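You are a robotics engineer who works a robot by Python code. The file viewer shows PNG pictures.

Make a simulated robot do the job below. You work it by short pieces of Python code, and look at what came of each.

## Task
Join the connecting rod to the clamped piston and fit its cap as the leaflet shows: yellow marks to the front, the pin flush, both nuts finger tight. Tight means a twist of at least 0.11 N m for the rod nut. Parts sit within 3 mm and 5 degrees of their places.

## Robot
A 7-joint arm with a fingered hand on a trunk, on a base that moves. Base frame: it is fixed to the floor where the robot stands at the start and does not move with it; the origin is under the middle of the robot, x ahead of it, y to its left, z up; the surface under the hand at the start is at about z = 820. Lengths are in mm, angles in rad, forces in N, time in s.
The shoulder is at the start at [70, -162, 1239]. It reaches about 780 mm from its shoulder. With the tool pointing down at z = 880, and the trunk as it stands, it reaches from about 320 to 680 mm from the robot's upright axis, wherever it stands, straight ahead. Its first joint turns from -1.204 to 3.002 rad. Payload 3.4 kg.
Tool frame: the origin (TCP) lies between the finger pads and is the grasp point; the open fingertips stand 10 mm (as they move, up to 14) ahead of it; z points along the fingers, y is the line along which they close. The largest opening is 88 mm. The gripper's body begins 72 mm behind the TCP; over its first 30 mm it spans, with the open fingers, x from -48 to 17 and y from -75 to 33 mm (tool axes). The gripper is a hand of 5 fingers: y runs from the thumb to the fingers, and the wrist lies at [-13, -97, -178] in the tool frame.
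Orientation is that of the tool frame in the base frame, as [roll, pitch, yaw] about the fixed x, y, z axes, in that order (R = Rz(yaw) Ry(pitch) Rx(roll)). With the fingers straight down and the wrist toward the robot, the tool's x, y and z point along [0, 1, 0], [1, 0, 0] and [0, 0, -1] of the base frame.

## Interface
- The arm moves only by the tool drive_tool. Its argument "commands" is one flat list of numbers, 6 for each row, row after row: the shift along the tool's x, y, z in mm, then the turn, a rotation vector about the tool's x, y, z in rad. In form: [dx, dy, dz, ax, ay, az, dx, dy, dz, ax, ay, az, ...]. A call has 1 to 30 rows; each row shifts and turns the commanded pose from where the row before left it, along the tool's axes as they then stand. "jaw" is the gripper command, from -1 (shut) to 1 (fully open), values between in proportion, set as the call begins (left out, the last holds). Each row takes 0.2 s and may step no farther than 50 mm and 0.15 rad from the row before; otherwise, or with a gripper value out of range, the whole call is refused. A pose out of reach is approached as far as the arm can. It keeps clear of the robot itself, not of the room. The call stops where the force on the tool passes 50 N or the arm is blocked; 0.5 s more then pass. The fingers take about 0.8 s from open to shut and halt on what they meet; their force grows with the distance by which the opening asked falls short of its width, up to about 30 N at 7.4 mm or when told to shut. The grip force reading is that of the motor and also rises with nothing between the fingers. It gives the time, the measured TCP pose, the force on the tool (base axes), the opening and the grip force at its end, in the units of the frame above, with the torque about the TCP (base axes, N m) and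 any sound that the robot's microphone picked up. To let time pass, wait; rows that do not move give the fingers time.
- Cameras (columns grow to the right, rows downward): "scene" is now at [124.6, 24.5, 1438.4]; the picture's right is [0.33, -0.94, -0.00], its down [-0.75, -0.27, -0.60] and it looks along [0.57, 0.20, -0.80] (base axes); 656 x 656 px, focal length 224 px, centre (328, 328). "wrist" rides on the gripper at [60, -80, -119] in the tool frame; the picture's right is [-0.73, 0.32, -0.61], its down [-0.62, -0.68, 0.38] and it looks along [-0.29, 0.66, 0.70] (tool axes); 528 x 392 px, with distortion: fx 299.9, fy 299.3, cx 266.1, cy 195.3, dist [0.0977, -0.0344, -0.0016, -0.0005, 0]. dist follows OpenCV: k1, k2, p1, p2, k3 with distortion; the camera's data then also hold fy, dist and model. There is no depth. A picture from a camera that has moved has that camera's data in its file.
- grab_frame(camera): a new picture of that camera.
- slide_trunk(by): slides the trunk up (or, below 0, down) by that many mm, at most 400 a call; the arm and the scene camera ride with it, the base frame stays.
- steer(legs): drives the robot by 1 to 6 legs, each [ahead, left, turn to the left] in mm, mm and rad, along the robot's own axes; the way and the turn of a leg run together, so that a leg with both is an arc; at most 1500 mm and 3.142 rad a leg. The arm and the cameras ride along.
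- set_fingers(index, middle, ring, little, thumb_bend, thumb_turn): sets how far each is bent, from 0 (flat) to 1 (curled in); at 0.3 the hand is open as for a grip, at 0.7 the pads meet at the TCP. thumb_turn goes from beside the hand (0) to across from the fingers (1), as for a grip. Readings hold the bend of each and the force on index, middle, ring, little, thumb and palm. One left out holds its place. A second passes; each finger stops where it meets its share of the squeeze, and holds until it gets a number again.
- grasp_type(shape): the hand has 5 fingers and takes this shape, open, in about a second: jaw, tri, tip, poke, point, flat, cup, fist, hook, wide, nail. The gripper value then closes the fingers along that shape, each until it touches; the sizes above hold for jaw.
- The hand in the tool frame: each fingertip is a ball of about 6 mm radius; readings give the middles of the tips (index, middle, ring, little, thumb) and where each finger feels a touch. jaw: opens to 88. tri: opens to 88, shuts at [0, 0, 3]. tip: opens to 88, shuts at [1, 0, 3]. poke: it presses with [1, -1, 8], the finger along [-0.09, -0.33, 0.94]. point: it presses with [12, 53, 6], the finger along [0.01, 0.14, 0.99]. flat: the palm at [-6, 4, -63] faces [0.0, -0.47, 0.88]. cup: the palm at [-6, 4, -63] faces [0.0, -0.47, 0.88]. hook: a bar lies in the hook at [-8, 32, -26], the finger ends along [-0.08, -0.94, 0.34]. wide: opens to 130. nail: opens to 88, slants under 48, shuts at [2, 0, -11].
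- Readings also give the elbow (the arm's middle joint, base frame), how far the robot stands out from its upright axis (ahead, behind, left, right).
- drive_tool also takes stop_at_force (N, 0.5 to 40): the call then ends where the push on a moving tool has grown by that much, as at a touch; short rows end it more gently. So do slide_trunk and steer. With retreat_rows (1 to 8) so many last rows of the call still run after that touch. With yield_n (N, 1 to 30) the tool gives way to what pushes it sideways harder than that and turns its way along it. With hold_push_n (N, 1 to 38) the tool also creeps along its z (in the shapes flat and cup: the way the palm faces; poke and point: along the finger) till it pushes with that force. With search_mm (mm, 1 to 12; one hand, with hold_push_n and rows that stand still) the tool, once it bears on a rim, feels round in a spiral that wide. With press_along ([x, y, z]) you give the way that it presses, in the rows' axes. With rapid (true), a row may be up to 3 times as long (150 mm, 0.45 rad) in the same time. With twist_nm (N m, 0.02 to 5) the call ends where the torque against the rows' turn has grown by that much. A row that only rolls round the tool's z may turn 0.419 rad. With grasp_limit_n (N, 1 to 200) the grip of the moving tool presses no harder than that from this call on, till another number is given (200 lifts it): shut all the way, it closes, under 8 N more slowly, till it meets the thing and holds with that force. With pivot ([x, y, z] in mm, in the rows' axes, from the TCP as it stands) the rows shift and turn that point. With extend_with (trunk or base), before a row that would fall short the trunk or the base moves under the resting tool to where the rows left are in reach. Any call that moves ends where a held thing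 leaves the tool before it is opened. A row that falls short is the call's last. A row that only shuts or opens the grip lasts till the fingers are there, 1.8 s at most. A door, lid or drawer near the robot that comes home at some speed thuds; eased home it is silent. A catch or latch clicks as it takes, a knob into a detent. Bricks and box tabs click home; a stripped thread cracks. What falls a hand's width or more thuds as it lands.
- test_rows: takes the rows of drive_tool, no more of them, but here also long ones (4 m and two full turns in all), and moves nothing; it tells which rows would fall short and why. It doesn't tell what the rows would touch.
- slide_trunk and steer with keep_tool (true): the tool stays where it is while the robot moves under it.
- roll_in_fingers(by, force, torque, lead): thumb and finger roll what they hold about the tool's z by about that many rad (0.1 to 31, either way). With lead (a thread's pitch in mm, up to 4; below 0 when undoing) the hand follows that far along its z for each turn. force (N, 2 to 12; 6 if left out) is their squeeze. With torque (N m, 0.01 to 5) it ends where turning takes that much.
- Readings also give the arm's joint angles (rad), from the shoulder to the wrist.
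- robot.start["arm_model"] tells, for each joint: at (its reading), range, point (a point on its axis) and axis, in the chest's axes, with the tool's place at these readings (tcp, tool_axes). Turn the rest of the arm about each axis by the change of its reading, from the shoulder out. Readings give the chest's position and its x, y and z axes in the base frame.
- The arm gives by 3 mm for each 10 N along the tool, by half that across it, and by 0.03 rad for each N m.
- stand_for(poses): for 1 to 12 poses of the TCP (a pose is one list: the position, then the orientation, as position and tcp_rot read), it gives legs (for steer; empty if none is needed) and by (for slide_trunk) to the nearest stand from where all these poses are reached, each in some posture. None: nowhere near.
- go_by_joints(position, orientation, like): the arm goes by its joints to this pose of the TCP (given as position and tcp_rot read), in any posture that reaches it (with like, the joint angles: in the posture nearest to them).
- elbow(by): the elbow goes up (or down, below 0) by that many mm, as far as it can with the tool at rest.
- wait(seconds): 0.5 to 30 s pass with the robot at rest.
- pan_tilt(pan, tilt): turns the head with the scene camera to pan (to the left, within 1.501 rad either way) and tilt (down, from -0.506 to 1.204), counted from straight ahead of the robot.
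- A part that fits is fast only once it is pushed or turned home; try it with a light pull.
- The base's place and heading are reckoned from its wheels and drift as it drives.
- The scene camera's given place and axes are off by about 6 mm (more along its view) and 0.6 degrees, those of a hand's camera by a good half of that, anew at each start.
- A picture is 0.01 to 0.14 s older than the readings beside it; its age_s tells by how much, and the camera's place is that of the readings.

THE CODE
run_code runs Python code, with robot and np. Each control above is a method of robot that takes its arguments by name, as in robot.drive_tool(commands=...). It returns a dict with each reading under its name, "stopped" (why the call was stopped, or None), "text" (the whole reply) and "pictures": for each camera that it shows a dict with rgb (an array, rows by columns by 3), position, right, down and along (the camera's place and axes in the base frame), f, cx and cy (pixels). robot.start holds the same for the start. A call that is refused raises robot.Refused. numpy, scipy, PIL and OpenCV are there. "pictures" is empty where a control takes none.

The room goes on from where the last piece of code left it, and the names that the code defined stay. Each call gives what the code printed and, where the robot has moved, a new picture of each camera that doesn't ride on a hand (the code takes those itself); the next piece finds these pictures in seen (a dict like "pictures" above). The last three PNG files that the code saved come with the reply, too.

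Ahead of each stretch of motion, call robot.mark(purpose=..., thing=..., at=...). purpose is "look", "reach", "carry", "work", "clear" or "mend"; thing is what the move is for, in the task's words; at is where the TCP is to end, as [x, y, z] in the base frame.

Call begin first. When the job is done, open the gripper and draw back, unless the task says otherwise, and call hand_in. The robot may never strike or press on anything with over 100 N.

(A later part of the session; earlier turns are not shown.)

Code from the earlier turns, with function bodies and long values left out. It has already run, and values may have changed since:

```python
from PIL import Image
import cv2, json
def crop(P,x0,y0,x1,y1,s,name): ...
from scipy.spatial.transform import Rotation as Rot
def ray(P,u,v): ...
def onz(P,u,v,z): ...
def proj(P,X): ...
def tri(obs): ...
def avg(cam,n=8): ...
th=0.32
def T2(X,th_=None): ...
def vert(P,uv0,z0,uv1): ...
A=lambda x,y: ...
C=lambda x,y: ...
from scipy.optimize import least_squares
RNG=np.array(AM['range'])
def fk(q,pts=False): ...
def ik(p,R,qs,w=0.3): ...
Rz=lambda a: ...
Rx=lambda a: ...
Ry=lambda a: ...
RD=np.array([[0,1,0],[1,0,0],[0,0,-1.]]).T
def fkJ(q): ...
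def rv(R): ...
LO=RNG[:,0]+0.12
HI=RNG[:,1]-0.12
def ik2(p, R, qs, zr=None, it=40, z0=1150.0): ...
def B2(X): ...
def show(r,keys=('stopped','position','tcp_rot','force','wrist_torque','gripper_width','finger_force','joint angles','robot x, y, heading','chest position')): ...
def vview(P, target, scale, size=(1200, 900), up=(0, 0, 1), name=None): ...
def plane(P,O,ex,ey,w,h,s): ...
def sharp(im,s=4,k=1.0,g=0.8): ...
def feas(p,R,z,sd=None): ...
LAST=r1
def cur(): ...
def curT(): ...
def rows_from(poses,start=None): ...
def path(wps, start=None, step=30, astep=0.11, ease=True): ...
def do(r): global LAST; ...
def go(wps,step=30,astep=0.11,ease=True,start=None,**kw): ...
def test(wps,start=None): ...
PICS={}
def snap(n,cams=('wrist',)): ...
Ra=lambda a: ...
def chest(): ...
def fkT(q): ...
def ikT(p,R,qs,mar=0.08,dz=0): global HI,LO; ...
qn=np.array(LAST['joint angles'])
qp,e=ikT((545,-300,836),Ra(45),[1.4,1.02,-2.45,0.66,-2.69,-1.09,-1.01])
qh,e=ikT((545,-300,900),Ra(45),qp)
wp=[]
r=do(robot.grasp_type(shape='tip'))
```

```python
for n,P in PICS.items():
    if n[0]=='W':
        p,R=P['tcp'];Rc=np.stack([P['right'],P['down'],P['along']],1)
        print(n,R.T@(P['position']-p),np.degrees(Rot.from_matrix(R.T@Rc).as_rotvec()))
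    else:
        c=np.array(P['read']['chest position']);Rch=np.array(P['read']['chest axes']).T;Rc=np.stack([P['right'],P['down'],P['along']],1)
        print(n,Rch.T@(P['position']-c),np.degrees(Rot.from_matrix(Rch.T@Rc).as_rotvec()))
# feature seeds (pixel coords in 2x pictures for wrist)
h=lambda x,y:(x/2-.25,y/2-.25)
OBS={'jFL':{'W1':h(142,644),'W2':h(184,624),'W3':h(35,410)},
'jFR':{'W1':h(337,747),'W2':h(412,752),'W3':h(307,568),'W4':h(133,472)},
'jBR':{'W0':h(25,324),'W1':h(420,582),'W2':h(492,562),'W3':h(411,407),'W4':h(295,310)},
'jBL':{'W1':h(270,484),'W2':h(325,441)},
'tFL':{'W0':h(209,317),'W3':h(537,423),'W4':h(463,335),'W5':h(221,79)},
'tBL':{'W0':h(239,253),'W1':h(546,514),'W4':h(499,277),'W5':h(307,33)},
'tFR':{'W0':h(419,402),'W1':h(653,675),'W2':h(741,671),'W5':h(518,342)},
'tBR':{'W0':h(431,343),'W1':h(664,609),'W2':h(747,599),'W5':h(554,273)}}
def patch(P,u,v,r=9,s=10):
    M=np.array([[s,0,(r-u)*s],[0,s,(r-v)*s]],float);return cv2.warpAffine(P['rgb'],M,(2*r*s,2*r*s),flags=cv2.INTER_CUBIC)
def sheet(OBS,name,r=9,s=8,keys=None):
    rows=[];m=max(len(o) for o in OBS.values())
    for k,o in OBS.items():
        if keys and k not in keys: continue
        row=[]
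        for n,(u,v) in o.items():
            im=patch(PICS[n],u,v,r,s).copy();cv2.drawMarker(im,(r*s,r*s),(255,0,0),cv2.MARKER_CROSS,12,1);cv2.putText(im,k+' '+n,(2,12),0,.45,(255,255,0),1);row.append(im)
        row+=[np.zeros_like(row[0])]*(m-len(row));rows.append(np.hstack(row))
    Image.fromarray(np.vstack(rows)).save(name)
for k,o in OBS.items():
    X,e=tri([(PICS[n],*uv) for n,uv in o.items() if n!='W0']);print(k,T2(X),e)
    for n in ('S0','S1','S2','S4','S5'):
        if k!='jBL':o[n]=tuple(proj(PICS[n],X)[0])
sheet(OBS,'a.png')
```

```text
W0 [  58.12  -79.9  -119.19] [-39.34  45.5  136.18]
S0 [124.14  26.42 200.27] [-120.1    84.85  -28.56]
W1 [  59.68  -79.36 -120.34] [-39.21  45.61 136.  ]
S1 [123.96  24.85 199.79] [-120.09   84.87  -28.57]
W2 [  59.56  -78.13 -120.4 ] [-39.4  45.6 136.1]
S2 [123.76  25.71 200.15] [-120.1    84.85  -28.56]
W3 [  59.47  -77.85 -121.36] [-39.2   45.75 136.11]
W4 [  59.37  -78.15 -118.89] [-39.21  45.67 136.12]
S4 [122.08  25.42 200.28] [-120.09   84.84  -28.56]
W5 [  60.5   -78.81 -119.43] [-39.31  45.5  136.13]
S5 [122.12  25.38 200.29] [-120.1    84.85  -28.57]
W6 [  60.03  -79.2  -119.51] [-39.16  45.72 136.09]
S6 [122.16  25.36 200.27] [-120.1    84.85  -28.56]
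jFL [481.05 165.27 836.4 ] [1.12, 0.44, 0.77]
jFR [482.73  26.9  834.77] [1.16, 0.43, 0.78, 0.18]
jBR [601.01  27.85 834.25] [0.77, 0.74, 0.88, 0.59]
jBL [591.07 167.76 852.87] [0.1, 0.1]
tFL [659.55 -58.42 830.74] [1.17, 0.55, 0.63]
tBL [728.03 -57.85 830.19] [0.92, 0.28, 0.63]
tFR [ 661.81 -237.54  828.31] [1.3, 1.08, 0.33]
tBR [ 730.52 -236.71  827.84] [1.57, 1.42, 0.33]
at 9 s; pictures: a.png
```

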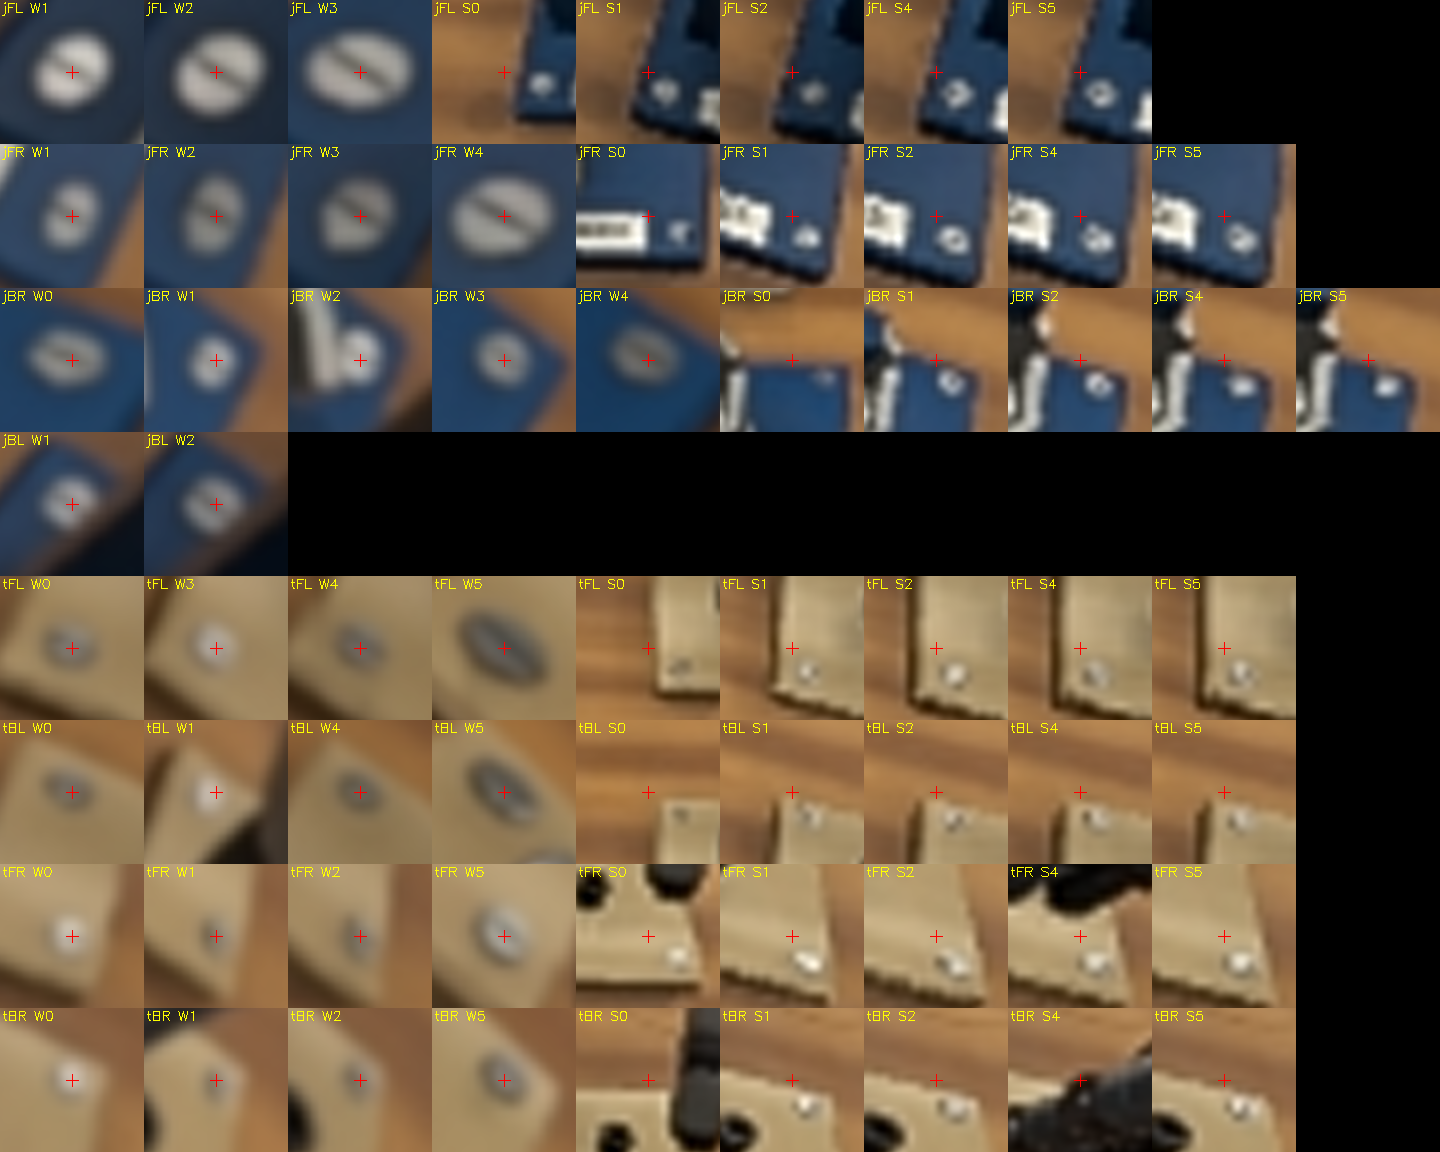

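```python
for n in ('S1','S2','S4','S5','S6','W5','W6'):
    P=PICS[n];print(n,P['position'],P['along']*100,P['right']*100,P['read']['chest position'],P['read']['robot x, y, heading'],P['read']['position'])
for i in range(3):
    P=robot.grab_frame(camera='wrist')['pictures']['wrist'];print(P['position'],P['along']*100)
corr={'jFL':{'W1':(0,-2),'W2':(3,2),'W3':(-1,-1),'S0':(38,12),'S1':(17,18),'S2':(20,21),'S4':(21,21),'S5':(20,21)},
'jFR':{'W1':(-2,0),'W2':(-2,-1),'W3':(-2,0),'W4':(-2,1),'S0':(33,15),'S1':(14,20),'S2':(17,24),'S4':(18,24),'S5':(17,24)},
'jBR':{'W0':(-5,-2),'W1':(-4,2),'W2':(-1,-2),'W3':(-1,-1),'W4':(-3,-3),'S0':(33,18),'S1':(15,22),'S2':(18,25),'S4':(17,25),'S5':(18,25)},
'jBL':{'W1':(-3,-1),'W2':(-2,0)},
'tFL':{'W0':(-3,-1),'W3':(-1,-2),'W4':(-2,-1),'W5':(0,0),'S0':(32,19),'S1':(15,22),'S2':(18,25),'S4':(17,25),'S5':(17,25)},
'tBL':{'W0':(-3,-3),'W1':(-6,0),'W4':(-2,-2),'W5':(0,-1),'S0':(32,22),'S1':(16,25),'S2':(19,27),'S4':(17,27),'S5':(17,27)},
'tFR':{'W0':(-2,-1),'W1':(-1,-1),'W2':(-4,-1),'W5':(-1,-1),'S0':(29,20),'S1':(15,25),'S2':(20,27),'S4':(15,26),'S5':(17,26)},
'tBR':{'W0':(-2,-1),'W1':(-2,2),'W2':(-2,0),'W5':(-1,-2),'S1':(14,25),'S2':(19,28),'S5':(18,28)}}
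OB={k:{n:(OBS[k][n][0]+d[0]/8,OBS[k][n][1]+d[1]/8) for n,d in c.items()} for k,c in corr.items()}
# fingertip check
P=PICS['W6'];p,R=P['tcp']
im=cv2.resize(P['rgb'],None,fx=3,fy=3,interpolation=cv2.INTER_CUBIC);im=sharp(im,4,.5,.6)
for t in P['read']['fingertips']:
    X=p+R@np.array(t);uv=proj(P,X)[0];cv2.circle(im,tuple(((uv+.5)*3-.5).astype(int).tolist()),int(3*300*6/((X-P['position'])@P['along'])),(255,0,0),1)
Image.fromarray(im).save('a.png')
```

```text
S1 [ 106.6  194.8 1438.5] [ 47.42  37.6  -79.61] [ 61.79 -78.62  -0.33] [-3.2, 132.2, 1238.7] [-3.4, 136.6, 0.329] [426.7, 285.7, 1165.2]
S2 [ 105.7  198.2 1338.7] [ 47.46  37.45 -79.66] [ 61.82 -78.6   -0.12] [-3.5, 134.4, 1138.6] [-3.4, 136.8, 0.329] [425.7, 288.9, 1066.0]
S4 [ 105.6  196.8 1336.9] [ 47.46  37.54 -79.62] [ 61.83 -78.6   -0.2 ] [-2.1, 134.0, 1136.6] [-3.4, 136.8, 0.329] [469.2, 61.3, 999.5]
S5 [ 105.9  196.4 1336.9] [ 47.45  37.55 -79.62] [ 61.82 -78.6   -0.23] [-1.9, 133.7, 1136.6] [-3.4, 136.8, 0.329] [552.7, -55.0, 934.5]
S6 [ 105.7  196.4 1336.9] [ 47.46  37.56 -79.61] [ 61.82 -78.6   -0.23] [-2.1, 133.7, 1136.6] [-3.4, 136.8, 0.329] [552.3, -54.8, 934.7]
W5 [ 458.7  -23.1 1054. ] [ 71.39  -6.39 -69.73] [ 53.88 -58.58  60.54] [-1.9, 133.7, 1136.6] [-3.4, 136.8, 0.329] [552.7, -55.0, 934.5]
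W6 [ 458.2  -22.8 1054.2] [ 71.46  -6.53 -69.65] [ 53.72 -58.64  60.62] [-2.1, 133.7, 1136.6] [-3.4, 136.8, 0.329] [552.3, -54.8, 934.7]
[ 458.2  -22.8 1054.2] [ 71.46  -6.53 -69.65]
[ 458.2  -22.8 1054.2] [ 71.46  -6.53 -69.65]
[ 458.2  -22.8 1054.2] [ 71.46  -6.53 -69.65]
at 9 s; pictures: a.png
```

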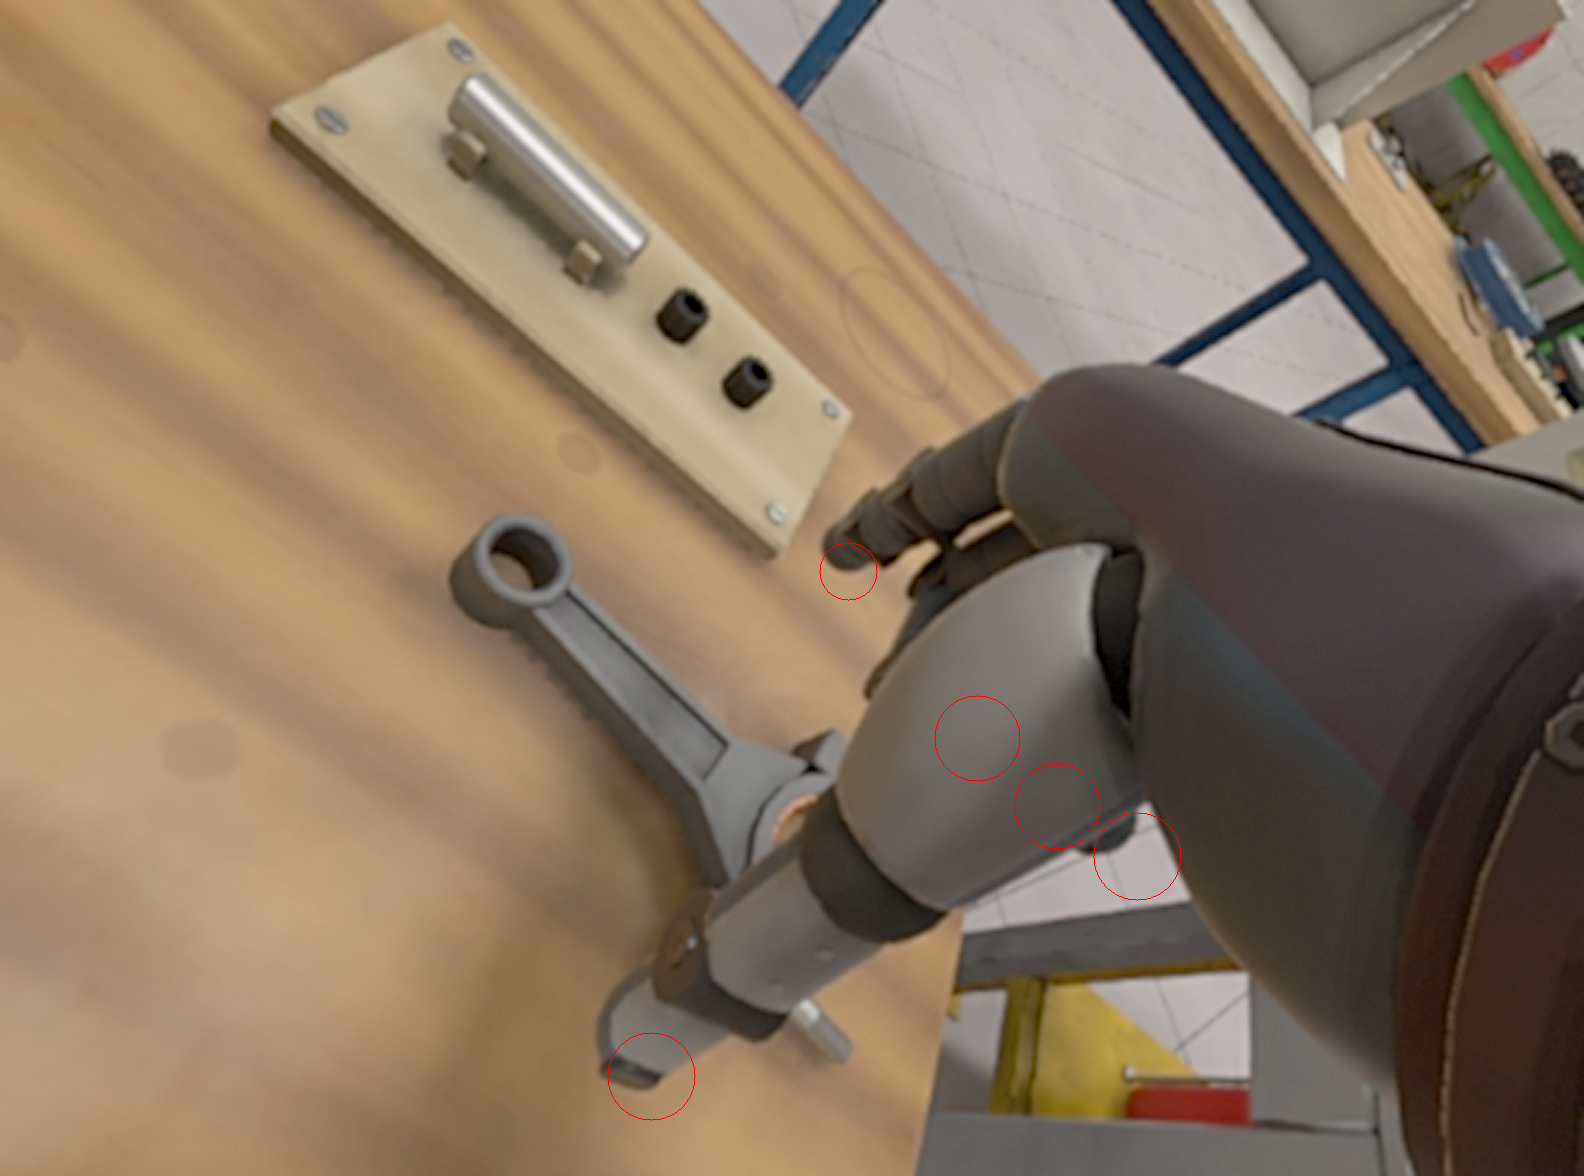

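```python
# leaflet plane from a few points
LP={'lTL':{'W1':h(379,325),'W2':h(448,258),'W3':h(343,67)},'lTR':{'W1':h(481,409),'W3':h(479,191),'W4':h(347,49)},'lBR':{'W1':h(411,476),'W3':h(400,290),'W4':h(281,188)},'lBL':{'W1':h(308,403),'W2':h(365,352),'W4':h(112,74)}}
XL=[]
for k,o in LP.items():
    X,e=tri([(PICS[n],*uv) for n,uv in o.items()]);XL.append(X);print(k,T2(X),e)
XL=np.array(XL);cL=XL.mean(0);nL=np.linalg.svd(XL-cL)[2][2];nL*=-np.sign(nL[0]);exL=np.cross([0,0,1],nL);exL/=np.linalg.norm(exL);eyL=np.cross(exL,nL);print(T2(nL),T2(exL),T2(eyL))
# hand mask for wrist pictures
HM=np.zeros((392,528),np.uint8);cv2.fillPoly(HM,[np.array([(264,178),(300,140),(345,116),(385,116),(440,136),(528,152),(528,392),(455,392),(455,360),(385,300),(318,310),(262,350),(212,368),(194,350),(200,325),(230,290),(270,255),(282,215)])],1)
def valid(n,X,m=6):
    P=PICS[n];uv=proj(P,X);H,Wd=P['rgb'].shape[:2]
    ok=(uv[:,0]>m)&(uv[:,0]<Wd-m)&(uv[:,1]>m)&(uv[:,1]<H-m)&((np.atleast_2d(X)-P['position'])@P['along']>0)
    if n[0]=='W': ok&=HM[np.clip(uv[:,1],0,H-1).astype(int),np.clip(uv[:,0],0,Wd-1).astype(int)]==0
    return ok
def planematch(O,ex,ey,w,hh,s,ref,names,hw,sr,nf,tag,thr=0.85,blur=1.5,q=0.05):
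    G={n:cv2.GaussianBlur(cv2.cvtColor(plane(PICS[n],O,ex,ey,w,hh,s),cv2.COLOR_RGB2GRAY).astype(np.float32),(0,0),blur) for n in set(names+[ref])}
    pts=cv2.goodFeaturesToTrack(G[ref],nf*4,q,hw*1.5,blockSize=hw)[:,0];out={}
    X3=lambda x,y:np.array(O)+x/s*np.array(ex)+y/s*np.array(ey)
    for x,y in pts.astype(int):
        if min(x,y)<hw+sr or x>=G[ref].shape[1]-hw-sr-1 or y>=G[ref].shape[0]-hw-sr-1: continue
        cs=np.array([X3(x+a*hw,y+b*hw) for a in(-1,0,1) for b in(-1,0,1)])
        if not valid(ref,cs).all(): continue
        o={ref:tuple(proj(PICS[ref],X3(x,y))[0])};Tm=G[ref][y-hw:y+hw+1,x-hw:x+hw+1]
        for n in names:
            if n==ref or not valid(n,cs).all(): continue
            Mx=cv2.matchTemplate(G[n][y-hw-sr:y+hw+sr+1,x-hw-sr:x+hw+sr+1],Tm,cv2.TM_CCOEFF_NORMED);j,i=np.unravel_index(Mx.argmax(),Mx.shape)
            if Mx.max()<thr or min(i,j)==0 or max(i,j)==2*sr: continue
            dx=.5*(Mx[j,i-1]-Mx[j,i+1])/(Mx[j,i-1]-2*Mx[j,i]+Mx[j,i+1]);dy=.5*(Mx[j-1,i]-Mx[j+1,i])/(Mx[j-1,i]-2*Mx[j,i]+Mx[j+1,i])
            o[n]=tuple(proj(PICS[n],X3(x+i-sr+dx,y+j-sr+dy))[0])
        if len(o)>=3: out['%s%d_%d'%(tag,x,y)]=o
        if len(out)>=nf:break
    return out
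OL=planematch(cL-exL*380-eyL*240,exL,eyL,460,300,2,'W1',['W2','W3','W4','S4','S0'],18,26,60,'L',thr=.88,blur=2.5)
print(len(OL),[list(o) for o in OL.values()])
SP={'s1':{'W0':h(46,428),'W3':h(405,511),'W4':h(289,424)},'s2':{'W0':h(141,455),'W3':h(469,555),'W4':h(373,474),'W5':h(1,223),'W2':h(543,707)},'s3':{'W0':h(257,563),'W3':h(554,706),'W5':h(133,499)},'s4':{'W0':h(336,408),'W5':h(386,302)},'s5':{'W1':h(220,388),'W2':h(264,333),'W3':h(155,161)}}
del SP['s2']['W5']
sheet({**SP,**LP},'a.png',r=14,s=5)
```

```text
lTL [709.01 182.06 919.32] [0.65, 0.51, 0.88]
lTR [709.49  80.11 918.69] [0.92, 1.14, 0.25]
lBR [668.63  80.74 840.77] [1.34, 1.94, 0.72]
lBL [665.82 182.3  842.18] [1.39, 1.13, 0.28]
[-0.88 -0.02  0.48] [ 0.02 -1.    0.  ] [-0.48 -0.01 -0.88]
47 [['W1', 'W2', 'S4'], ['W1', 'W2', 'S4'], ['W1', 'W2', 'S4'], ['W1', 'W2', 'S4'], ['W1', 'W2', 'S4', 'S0'], ['W1', 'W2', 'W3', 'S4'], ['W1', 'W3', 'S4'], ['W1', 'W2', 'W3', 'S4'], ['W1', 'W2', 'S4'], ['W1', 'W2', 'S4'], ['W1', 'W3', 'W4', 'S4'], ['W1', 'W2', 'S4'], ['W1', 'W2', 'S4'], ['W1', 'W2', 'S4'], ['W1', 'W2', 'S4'], ['W1', 'W2', 'W3', 'S4'], ['W1', 'W2', 'W3', 'S4'], ['W1', 'W2', 'S4'], ['W1', 'W3', 'S4'], ['W1', 'W2', 'S4'], ['W1', 'W2', 'W3', 'S4'], ['W1', 'W2', 'W3', 'S4'], ['W1', 'W3', 'S4'], ['W1', 'W2', 'S4'], ['W1', 'W2', 'S4'], ['W1', 'W2', 'W3', 'S4'], ['W1', 'W2', 'S4', 'S0'], ['W1', 'W2', 'W3', 'S4'], ['W1', 'W2', 'S4'], ['W1', 'W2', 'S4'], ['W1', 'W2', 'S4'], ['W1', 'W3', 'S4'], ['W1', 'W2', 'S4'], ['W1', 'W2', 'S4'], ['W1', 'W2', 'W3', 'S4'], ['W1', 'W2', 'S4'], ['W1', 'W2', 'S4'], ['W1', 'W2', 'S4'], ['W1', 'W2', 'S4'], ['W1', 'W2', 'S4'], ['W1', 'W2', 'S4'], ['W1', 'W2', 'S4'], ['W1', 'W2', 'S4'], ['W1', 'W2', 'S4'], ['W1', 'W2', 'W3', 'S4'], ['W1', 'W2', 'W3', 'S4'], ['W1', 'W4', 'S4']]
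at 9 s; pictures: a.png
```

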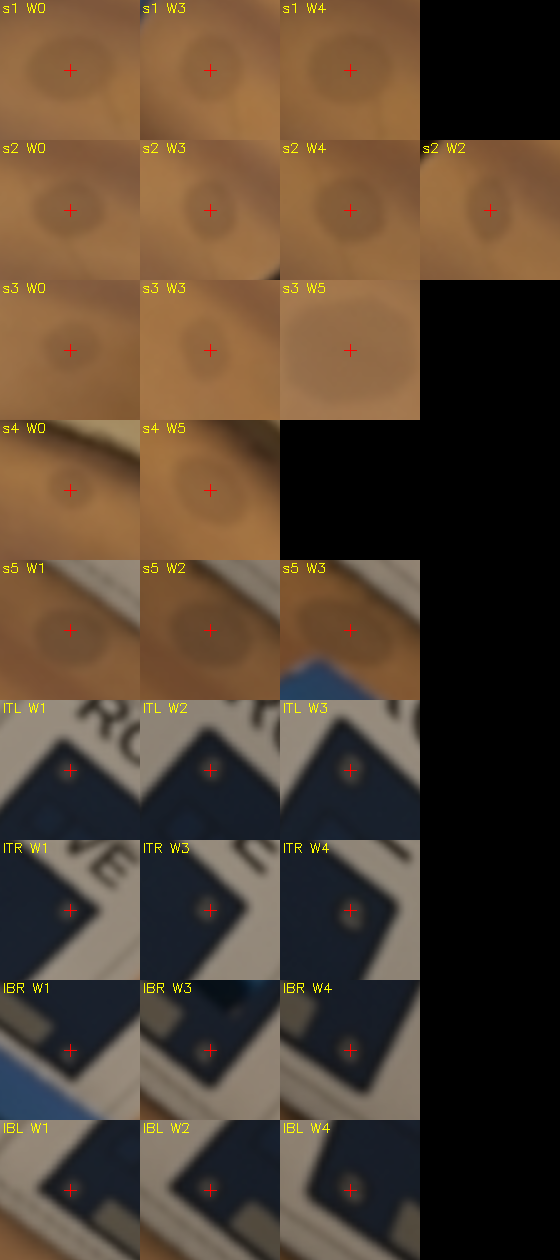

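```python
from scipy.sparse import lil_matrix
c2={'s1':{'W0':(0,-2),'W3':(0,-2),'W4':(-1,-2)},'s2':{'W0':(-2,-1),'W3':(-1,-1),'W4':(-1,-1),'W2':(-2,-1)},'s3':{'W0':(2,-2),'W3':(-5,-2),'W5':(0,-1)},'s4':{'W0':(0,-2),'W5':(-1,0)},'s5':{'W1':(1,4),'W2':(1,3),'W3':(-4,2)},
'lTL':{'W1':(-2,0),'W2':(1,-2),'W3':(0,0)},'lTR':{'W1':(-2,1),'W3':(-3,0),'W4':(0,3)},'lBR':{'W1':(-2,4),'W3':(-4,2),'W4':(-2,0)},'lBL':{'W1':(-2,0),'W2':(-2,0),'W4':(-1,0)}}
for k,c in c2.items():
    src={**SP,**LP}[k];OB[k]={n:(src[n][0]+d[0]/5,src[n][1]+d[1]/5) for n,d in c.items()}
OB.update(OL)
CAM0=np.array([60,-80,-119.]);RC0=Rot.from_rotvec(np.radians([-39.27,45.62,136.11])).as_matrix()
def campose(n,mw,ms,mode):
    P=PICS[n];pos=np.array(P.get('pos0',P['position']));Rc=P.get('R0',np.stack([P['right'],P['down'],P['along']],1))
    if n[0]=='W' and mode=='tcp':
        p,R=P['tcp'];pos=p+R@CAM0;Rc=R@RC0
    m=mw if n[0]=='W' else ms
    return pos+Rc@m[:3],Rc@Rot.from_rotvec(m[3:]).as_matrix()
def mk(n,pos,Rc):
    P=dict(PICS[n]);P.update(position=pos,right=Rc[:,0],down=Rc[:,1],along=Rc[:,2]);return P
TIPS=[('W6',(1.0,48.7,2.7),(283,181.3)),('W6',(-1,-49.6,1.6),(213.7,346.3))]
def BA(OB,mode,sp=0.5,sr=0.0015,tipw=0.5,groups=(('jFL','jFR','jBR','jBL'),('tFL','tFR','tBL','tBR'),('s1','s2','s3','s4','s5')),verbose=True):
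    names=sorted({n for o in OB.values() for n in o});keys=list(OB)
    X0=np.array([tri([(PICS[n],*uv) for n,uv in OB[k].items()])[0] for k in keys])
    idx={n:[i for i,k in enumerate(keys) if n in OB[k]] for n in names};UV={n:np.array([OB[keys[i]][n] for i in idx[n]]) for n in names}
    N=len(names)
    def cams(x):
        out={}
        for j,n in enumerate(names):
            pos,Rc=campose(n,x[:6],x[6:12],mode);d=x[15+6*j:21+6*j]
            pos=pos+d[:3];Rc=Rot.from_rotvec(d[3:]).as_matrix()@Rc
            if n[1:]=='0': pos=Rz(x[14])@pos+[x[12],x[13],0];Rc=Rz(x[14])@Rc
            out[n]=mk(n,pos,Rc)
        return out
    def f(x,det=False):
        C=cams(x);X=x[15+6*N:].reshape(-1,3);res=[];dd={}
        for n in names:
            e=proj(C[n],X[idx[n]])-UV[n];res.append(e.ravel()/0.3);dd[n]=np.sqrt((e**2).mean()).round(2)
        D=x[15:15+6*N].reshape(N,6);res+=[(D[:,:3]/sp).ravel(),(D[:,3:]/sr).ravel(),x[:3]/4,x[3:6]/.008,x[6:9]/7,x[9:12]/.012,x[12:14]/6,x[14:15]/.01]
        for g in groups:
            z=X[[keys.index(k) for k in g if k in keys],2];res.append((z-z.mean())/0.2)
        te=[]
        for n,t,uv in TIPS:
            Pt=mk(n,CAM0+RC0@x[:3],RC0@Rot.from_rotvec(x[3:6]).as_matrix());e=proj(Pt,t)[0]-uv;res.append(e*tipw);te.append(e)
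        if det:return dd,te
        return np.concatenate(res)
    x0=np.r_[np.zeros(15+6*N),X0.ravel()]
    r=least_squares(f,x0,loss='soft_l1',f_scale=2,x_scale='jac',max_nfev=30);x=r.x
    if verbose:
        sd=np.sqrt(np.diag(np.linalg.inv(r.jac.T@r.jac)))
        print(mode,'cost',r.cost,f(x,True));print('wrist mount (tool axes)',RC0@x[:3],np.degrees(x[3:6]),'sd',sd[:3],'scene',x[6:9],np.degrees(x[9:12]),'base0',x[12:15])
        for j,n in enumerate(names):print(n,x[15+6*j:18+6*j],np.degrees(x[18+6*j:21+6*j]),end=' | ')
        print()
    return x,cams(x),dict(zip(keys,x[15+6*N:].reshape(-1,3)))
for mode in ('given','tcp'):
    x,CAMS,XP=BA(OB,mode)
    for k in ('jFL','jFR','jBR','jBL','tFL','tBL','tFR','tBR','s1','s3'):print(k,T2(XP[k]),end=' ')
    print('\n')
```

```text
given cost 82.95476157424972 ({'S0': np.float64(1.23), 'S1': np.float64(0.09), 'S2': np.float64(0.12), 'S4': np.float64(0.09), 'S5': np.float64(0.08), 'W0': np.float64(0.15), 'W1': np.float64(0.11), 'W2': np.float64(0.09), 'W3': np.float64(0.08), 'W4': np.float64(0.09), 'W5': np.float64(0.07)}, [array([-2.11,  0.74]), array([1.32, 0.22])])
wrist mount (tool axes) [-2.75 -1.91  1.93] [-0.08  0.4  -0.02] sd [0.83 0.98 1.92] scene [-4.4   1.57 -4.81] [ 0.4   0.05 -0.44] base0 [3.04 3.66 0.  ]
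S0 [-0.    0.02 -0.47] [-0.11  0.12 -0.02] | S1 [ 0.01 -0.02 -0.01] [-0.   -0.    0.01] | S2 [ 0.18  0.   -0.07] [ 0.03 -0.    0.03] | S4 [-0.36 -0.    0.62] [ 0.09 -0.06 -0.03] | S5 [ 0.12  0.01 -0.01] [ 0.02 -0.01  0.01] | W0 [0.02 0.01 0.06] [ 0.01 -0.02  0.03] | W1 [0.19 0.21 0.02] [ 0.01 -0.05 -0.04] | W2 [-0.09  0.11 -0.34] [0.04 0.06 0.01] | W3 [-0.19 -0.12 -0.44] [-0.04  0.12  0.  ] | W4 [-0.07 -0.29  0.4 ] [-0.02 -0.05 -0.02] | W5 [0.17 0.06 0.27] [-0.   -0.07  0.  ] | 
jFL [480.61 160.39 832.66] jFR [481.55  22.04 832.63] jBR [599.81  22.8  832.65] jBL [599.13 161.36 832.65] tFL [657.93 -63.54 829.9 ] tBL [726.01 -63.14 829.92] tFR [ 659.52 -241.9   829.83] tBR [ 727.36 -241.15  829.85] s1 [545.82 -11.88 816.99] s3 [ 494.78 -155.82  817.02] 

tcp cost 80.23700537145561 ({'S0': np.float64(1.25), 'S1': np.float64(0.09), 'S2': np.float64(0.12), 'S4': np.float64(0.08), 'S5': np.float64(0.08), 'W0': np.float64(0.15), 'W1': np.float64(0.1), 'W2': np.float64(0.09), 'W3': np.float64(0.08), 'W4': np.float64(0.07), 'W5': np.float64(0.05)}, [array([-2.04,  0.73]), array([1.07, 0.17])])
wrist mount (tool axes) [-2.6  -1.82  1.97] [-0.13  0.43 -0.16] sd [0.81 0.98 1.92] scene [-5.72  3.4  -4.43] [ 0.37  0.1  -0.52] base0 [1.79 2.33 0.  ]
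S0 [ 0.1   0.16 -0.37] [-0.05  0.05  0.01] | S1 [-0.01 -0.04 -0.01] [-0.01  0.    0.01] | S2 [ 0.17 -0.06 -0.09] [0.01 0.01 0.02] | S4 [-0.35 -0.03  0.55] [ 0.06 -0.04 -0.03] | S5 [ 0.1  -0.05 -0.03] [ 0. -0. -0.] | W0 [-0.08 -0.15 -0.06] [-0.03  0.02  0.01] | W1 [-0.28  0.34  0.07] [0.   0.02 0.06] | W2 [ 0.19  0.   -0.43] [ 0.01  0.01 -0.04] | W3 [0.05 0.06 0.29] [ 0.05 -0.02 -0.02] | W4 [ 0.17 -0.25  0.07] [-0.04 -0.03 -0.02] | W5 [-0.07  0.02  0.03] [-0. -0.  0.] | 
jFL [478.82 160.33 831.28] jFR [479.87  22.04 831.28] jBR [598.21  22.84 831.27] jBL [597.26 161.43 831.28] tFL [656.57 -63.6  828.56] tBL [724.64 -63.14 828.58] tFR [ 658.45 -242.24  828.5 ] tBR [ 726.33 -241.39  828.53] s1 [544.33 -11.94 815.4 ] s3 [ 493.45 -156.26  815.42]
at 9 s; pictures: none, as the robot has not moved
```

```python
for k in list(OB):
    if k[0]=='L' and 'S0' in OB[k]: del OB[k]['S0']
x,CAMS,XP=BA(OB,'tcp');MW=x[:6];MS=x[6:12]
th=0.3272
def cam(n):
    if n in CAMS: P=CAMS[n]
    else: P=mk(n,*campose(n,MW,MS,'tcp'))
    P=dict(P)
    for k in ('position','right','down','along'):P[k]=Rz(-th)@P[k]
    return P   # table frame
def ortho(n,c,ex,ey,w,hh,s,grid=10,g=.7,k=.7,lab=None):
    # c centre, ex = picture right, ey = picture down (table frame)
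    c,ex,ey=map(lambda a:np.array(a,float),(c,ex,ey));O=c-ex*w/2-ey*hh/2
    im=sharp(plane(cam(n),O,ex,ey,w,hh,s),s*.8,k,g).copy();ov=im.copy()
    if grid:
        for e,Lg,hor in((ex,w,True),(ey,hh,False)):
            i=np.abs(e).argmax();sg=np.sign(e[i]);a0=O@e
            for t in np.arange(np.ceil(a0/grid)*grid,a0+Lg,grid):
                px=int(round((t-a0)*s))
                if hor: cv2.line(ov,(px,0),(px,im.shape[0]),(0,255,255),1);cv2.putText(im,'%d'%(t*sg),(px+1,12),0,.4,(255,255,0),1);cv2.putText(ov,'%d'%(t*sg),(px+1,12),0,.4,(255,255,0),1)
                else: cv2.line(ov,(0,px),(im.shape[1],px),(0,255,255),1);cv2.putText(im,'%d'%(t*sg),(1,px-2),0,.4,(255,255,0),1);cv2.putText(ov,'%d'%(t*sg),(1,px-2),0,.4,(255,255,0),1)
        im=cv2.addWeighted(im,.72,ov,.28,0)
    cv2.putText(im,lab or n,(im.shape[1]-90,im.shape[0]-8),0,.6,(255,255,255),2)
    return im
def top(n,c,w,hh,s,**k): return ortho(n,c,(0,-1,0),(-1,0,0),w,hh,s,**k)
def save(rows,name): Image.fromarray(np.vstack([np.hstack(r) for r in rows])).save(name)
for k in ('jFL','jFR','jBR','jBL','tFL','tBL','tFR','tBR','s1','s3'):print(k,T2(XP[k]),end=' ')
save([[top(n,(550,-260,837),210,120,4) for n in r] for r in (('W0','W3'),('W4','W5'),('S4','S5'))],'a.png')
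```

```text
tcp cost 24.32173127989314 ({'S0': np.float64(0.12), 'S1': np.float64(0.09), 'S2': np.float64(0.1), 'S4': np.float64(0.07), 'S5': np.float64(0.07), 'W0': np.float64(0.16), 'W1': np.float64(0.1), 'W2': np.float64(0.07), 'W3': np.float64(0.08), 'W4': np.float64(0.07), 'W5': np.float64(0.06)}, [array([-1.72,  0.69]), array([1.  , 0.19])])
wrist mount (tool axes) [-2.83 -1.61  1.85] [-0.15  0.28 -0.19] sd [0.8  0.98 1.91] scene [-3.    2.4  -6.78] [ 0.28 -0.21 -0.49] base0 [1.59 0.97 0.  ]
S0 [-0.09  0.04  0.05] [0.02 0.   0.01] | S1 [ 0.02 -0.06 -0.  ] [-0.02 -0.01 -0.  ] | S2 [ 0.1  -0.02 -0.09] [0.01 0.01 0.02] | S4 [-0.08  0.09  0.08] [-0.01 -0.02 -0.01] | S5 [ 0.04 -0.02 -0.03] [ 0.    0.   -0.01] | W0 [ 0.1  -0.03 -0.1 ] [ 0.01 -0.01  0.  ] | W1 [-0.22  0.19  0.15] [-0.01  0.01  0.05] | W2 [ 0.1  -0.12 -0.38] [-0.02  0.01 -0.04] | W3 [ 0.06 -0.01  0.32] [ 0.04 -0.01 -0.03] | W4 [ 0.14 -0.24  0.03] [-0.04 -0.03 -0.02] | W5 [-0.16  0.18 -0.04] [0.01 0.01 0.03] | 
jFL [479.23 157.02 831.58] jFR [479.39  18.81 831.57] jBR [597.48  18.99 831.55] jBL [597.46 157.4  831.57] tFL [655.49 -67.69 828.32] tBL [723.45 -67.59 828.31] tFR [ 656.15 -246.13  828.24] tBR [ 723.81 -245.55  828.24] s1 [543.55 -15.45 815.44] s3 [ 491.89 -159.37  815.46]
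at 9 s; pictures: a.png
```

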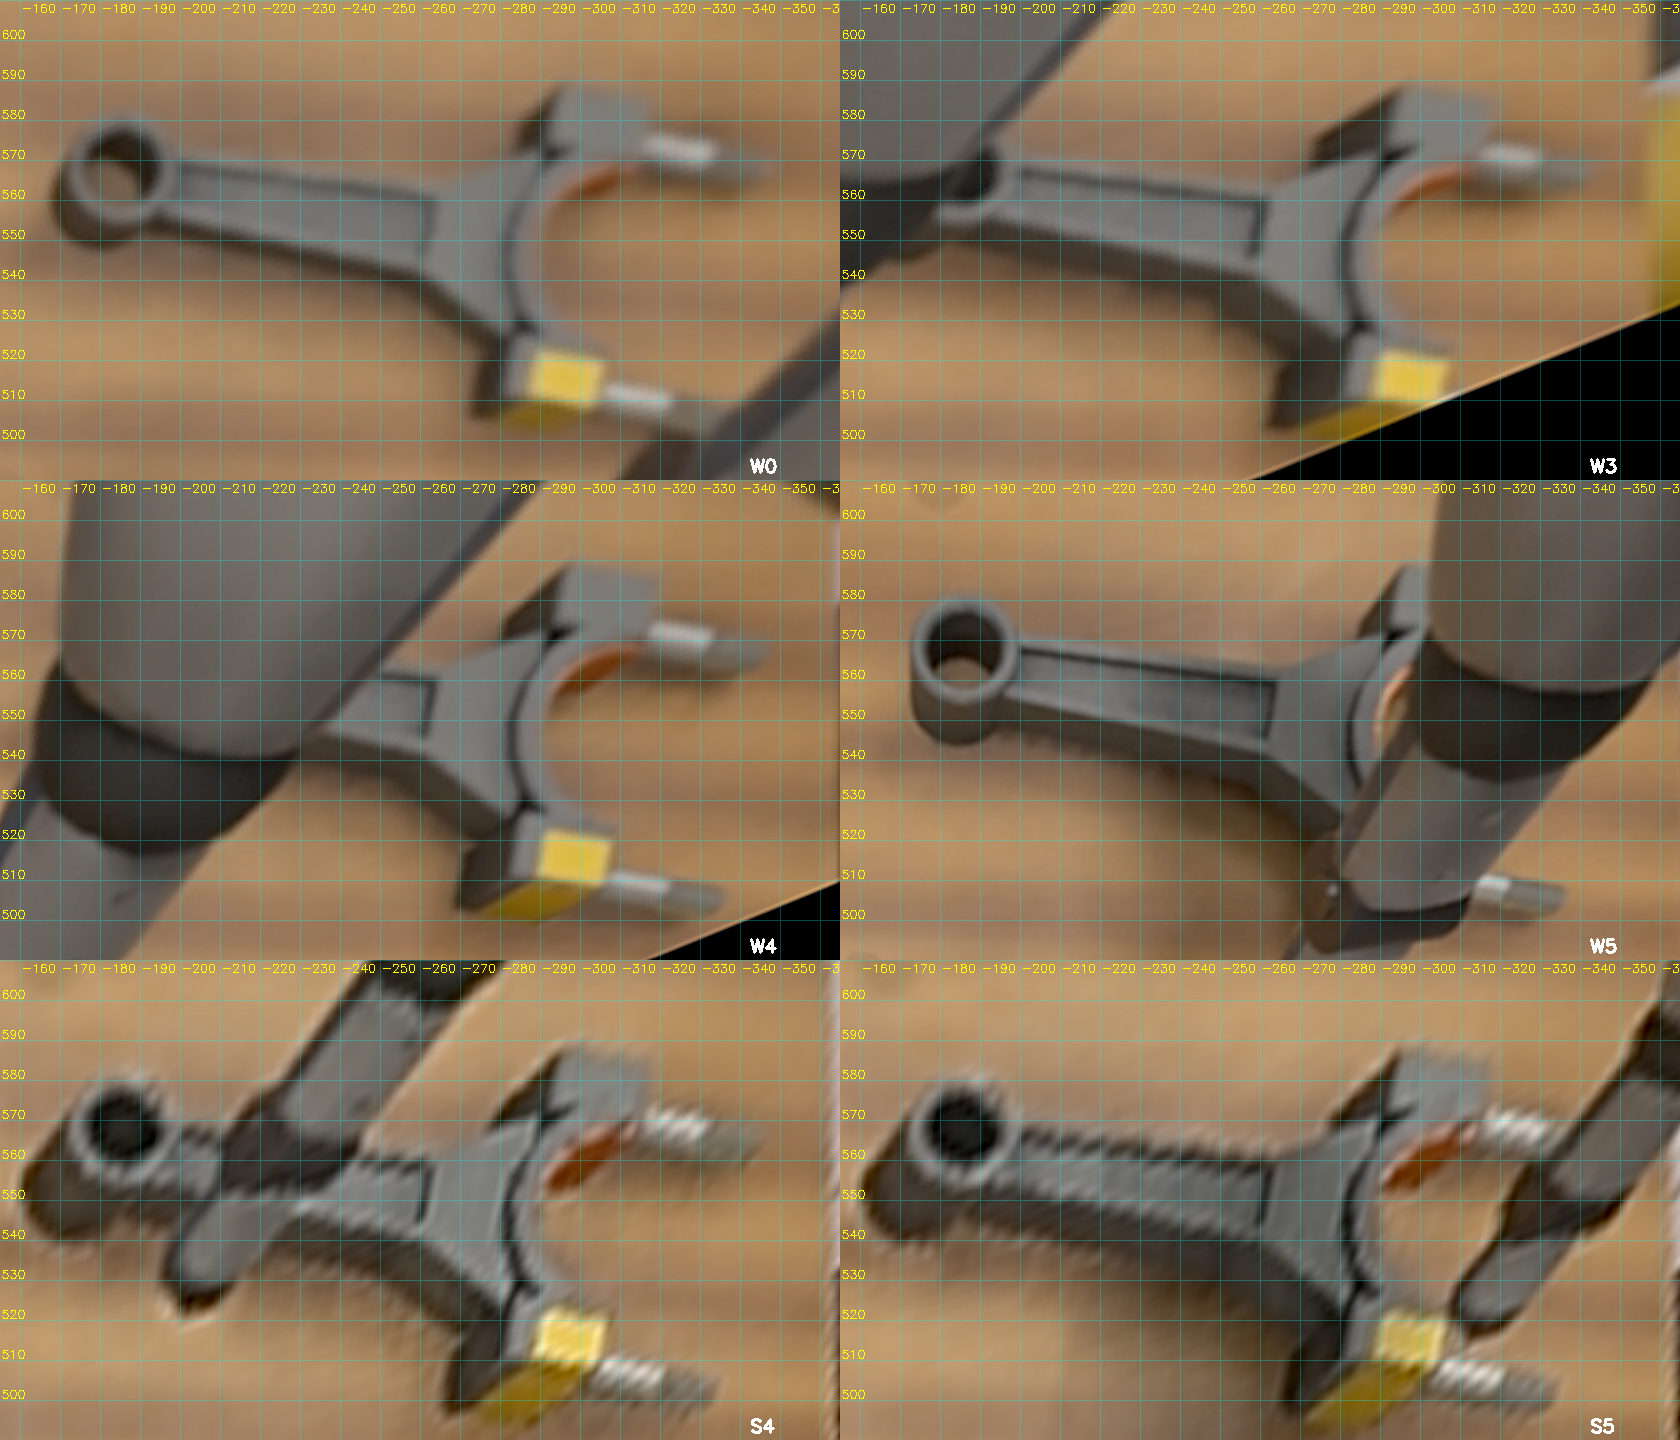

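```python
save([[top(n,(540,100,963),130,110,5) for n in r] for r in (('W1','W2'),('W3','W4'),('S4','S0'))],'a.png')
save([[top(n,(540,88,883),100,100,6) for n in r] for r in (('W1','W2','W3'),('W4','S4','S0'))],'b.png')
V=vview(cam('W4'),(540,75,870),12,(1300,1000));Image.fromarray(sharp(V['rgb'],8,.7,.7)).save('c.png')
```

```text
at 9 s; pictures: a.png, b.png, c.png
```

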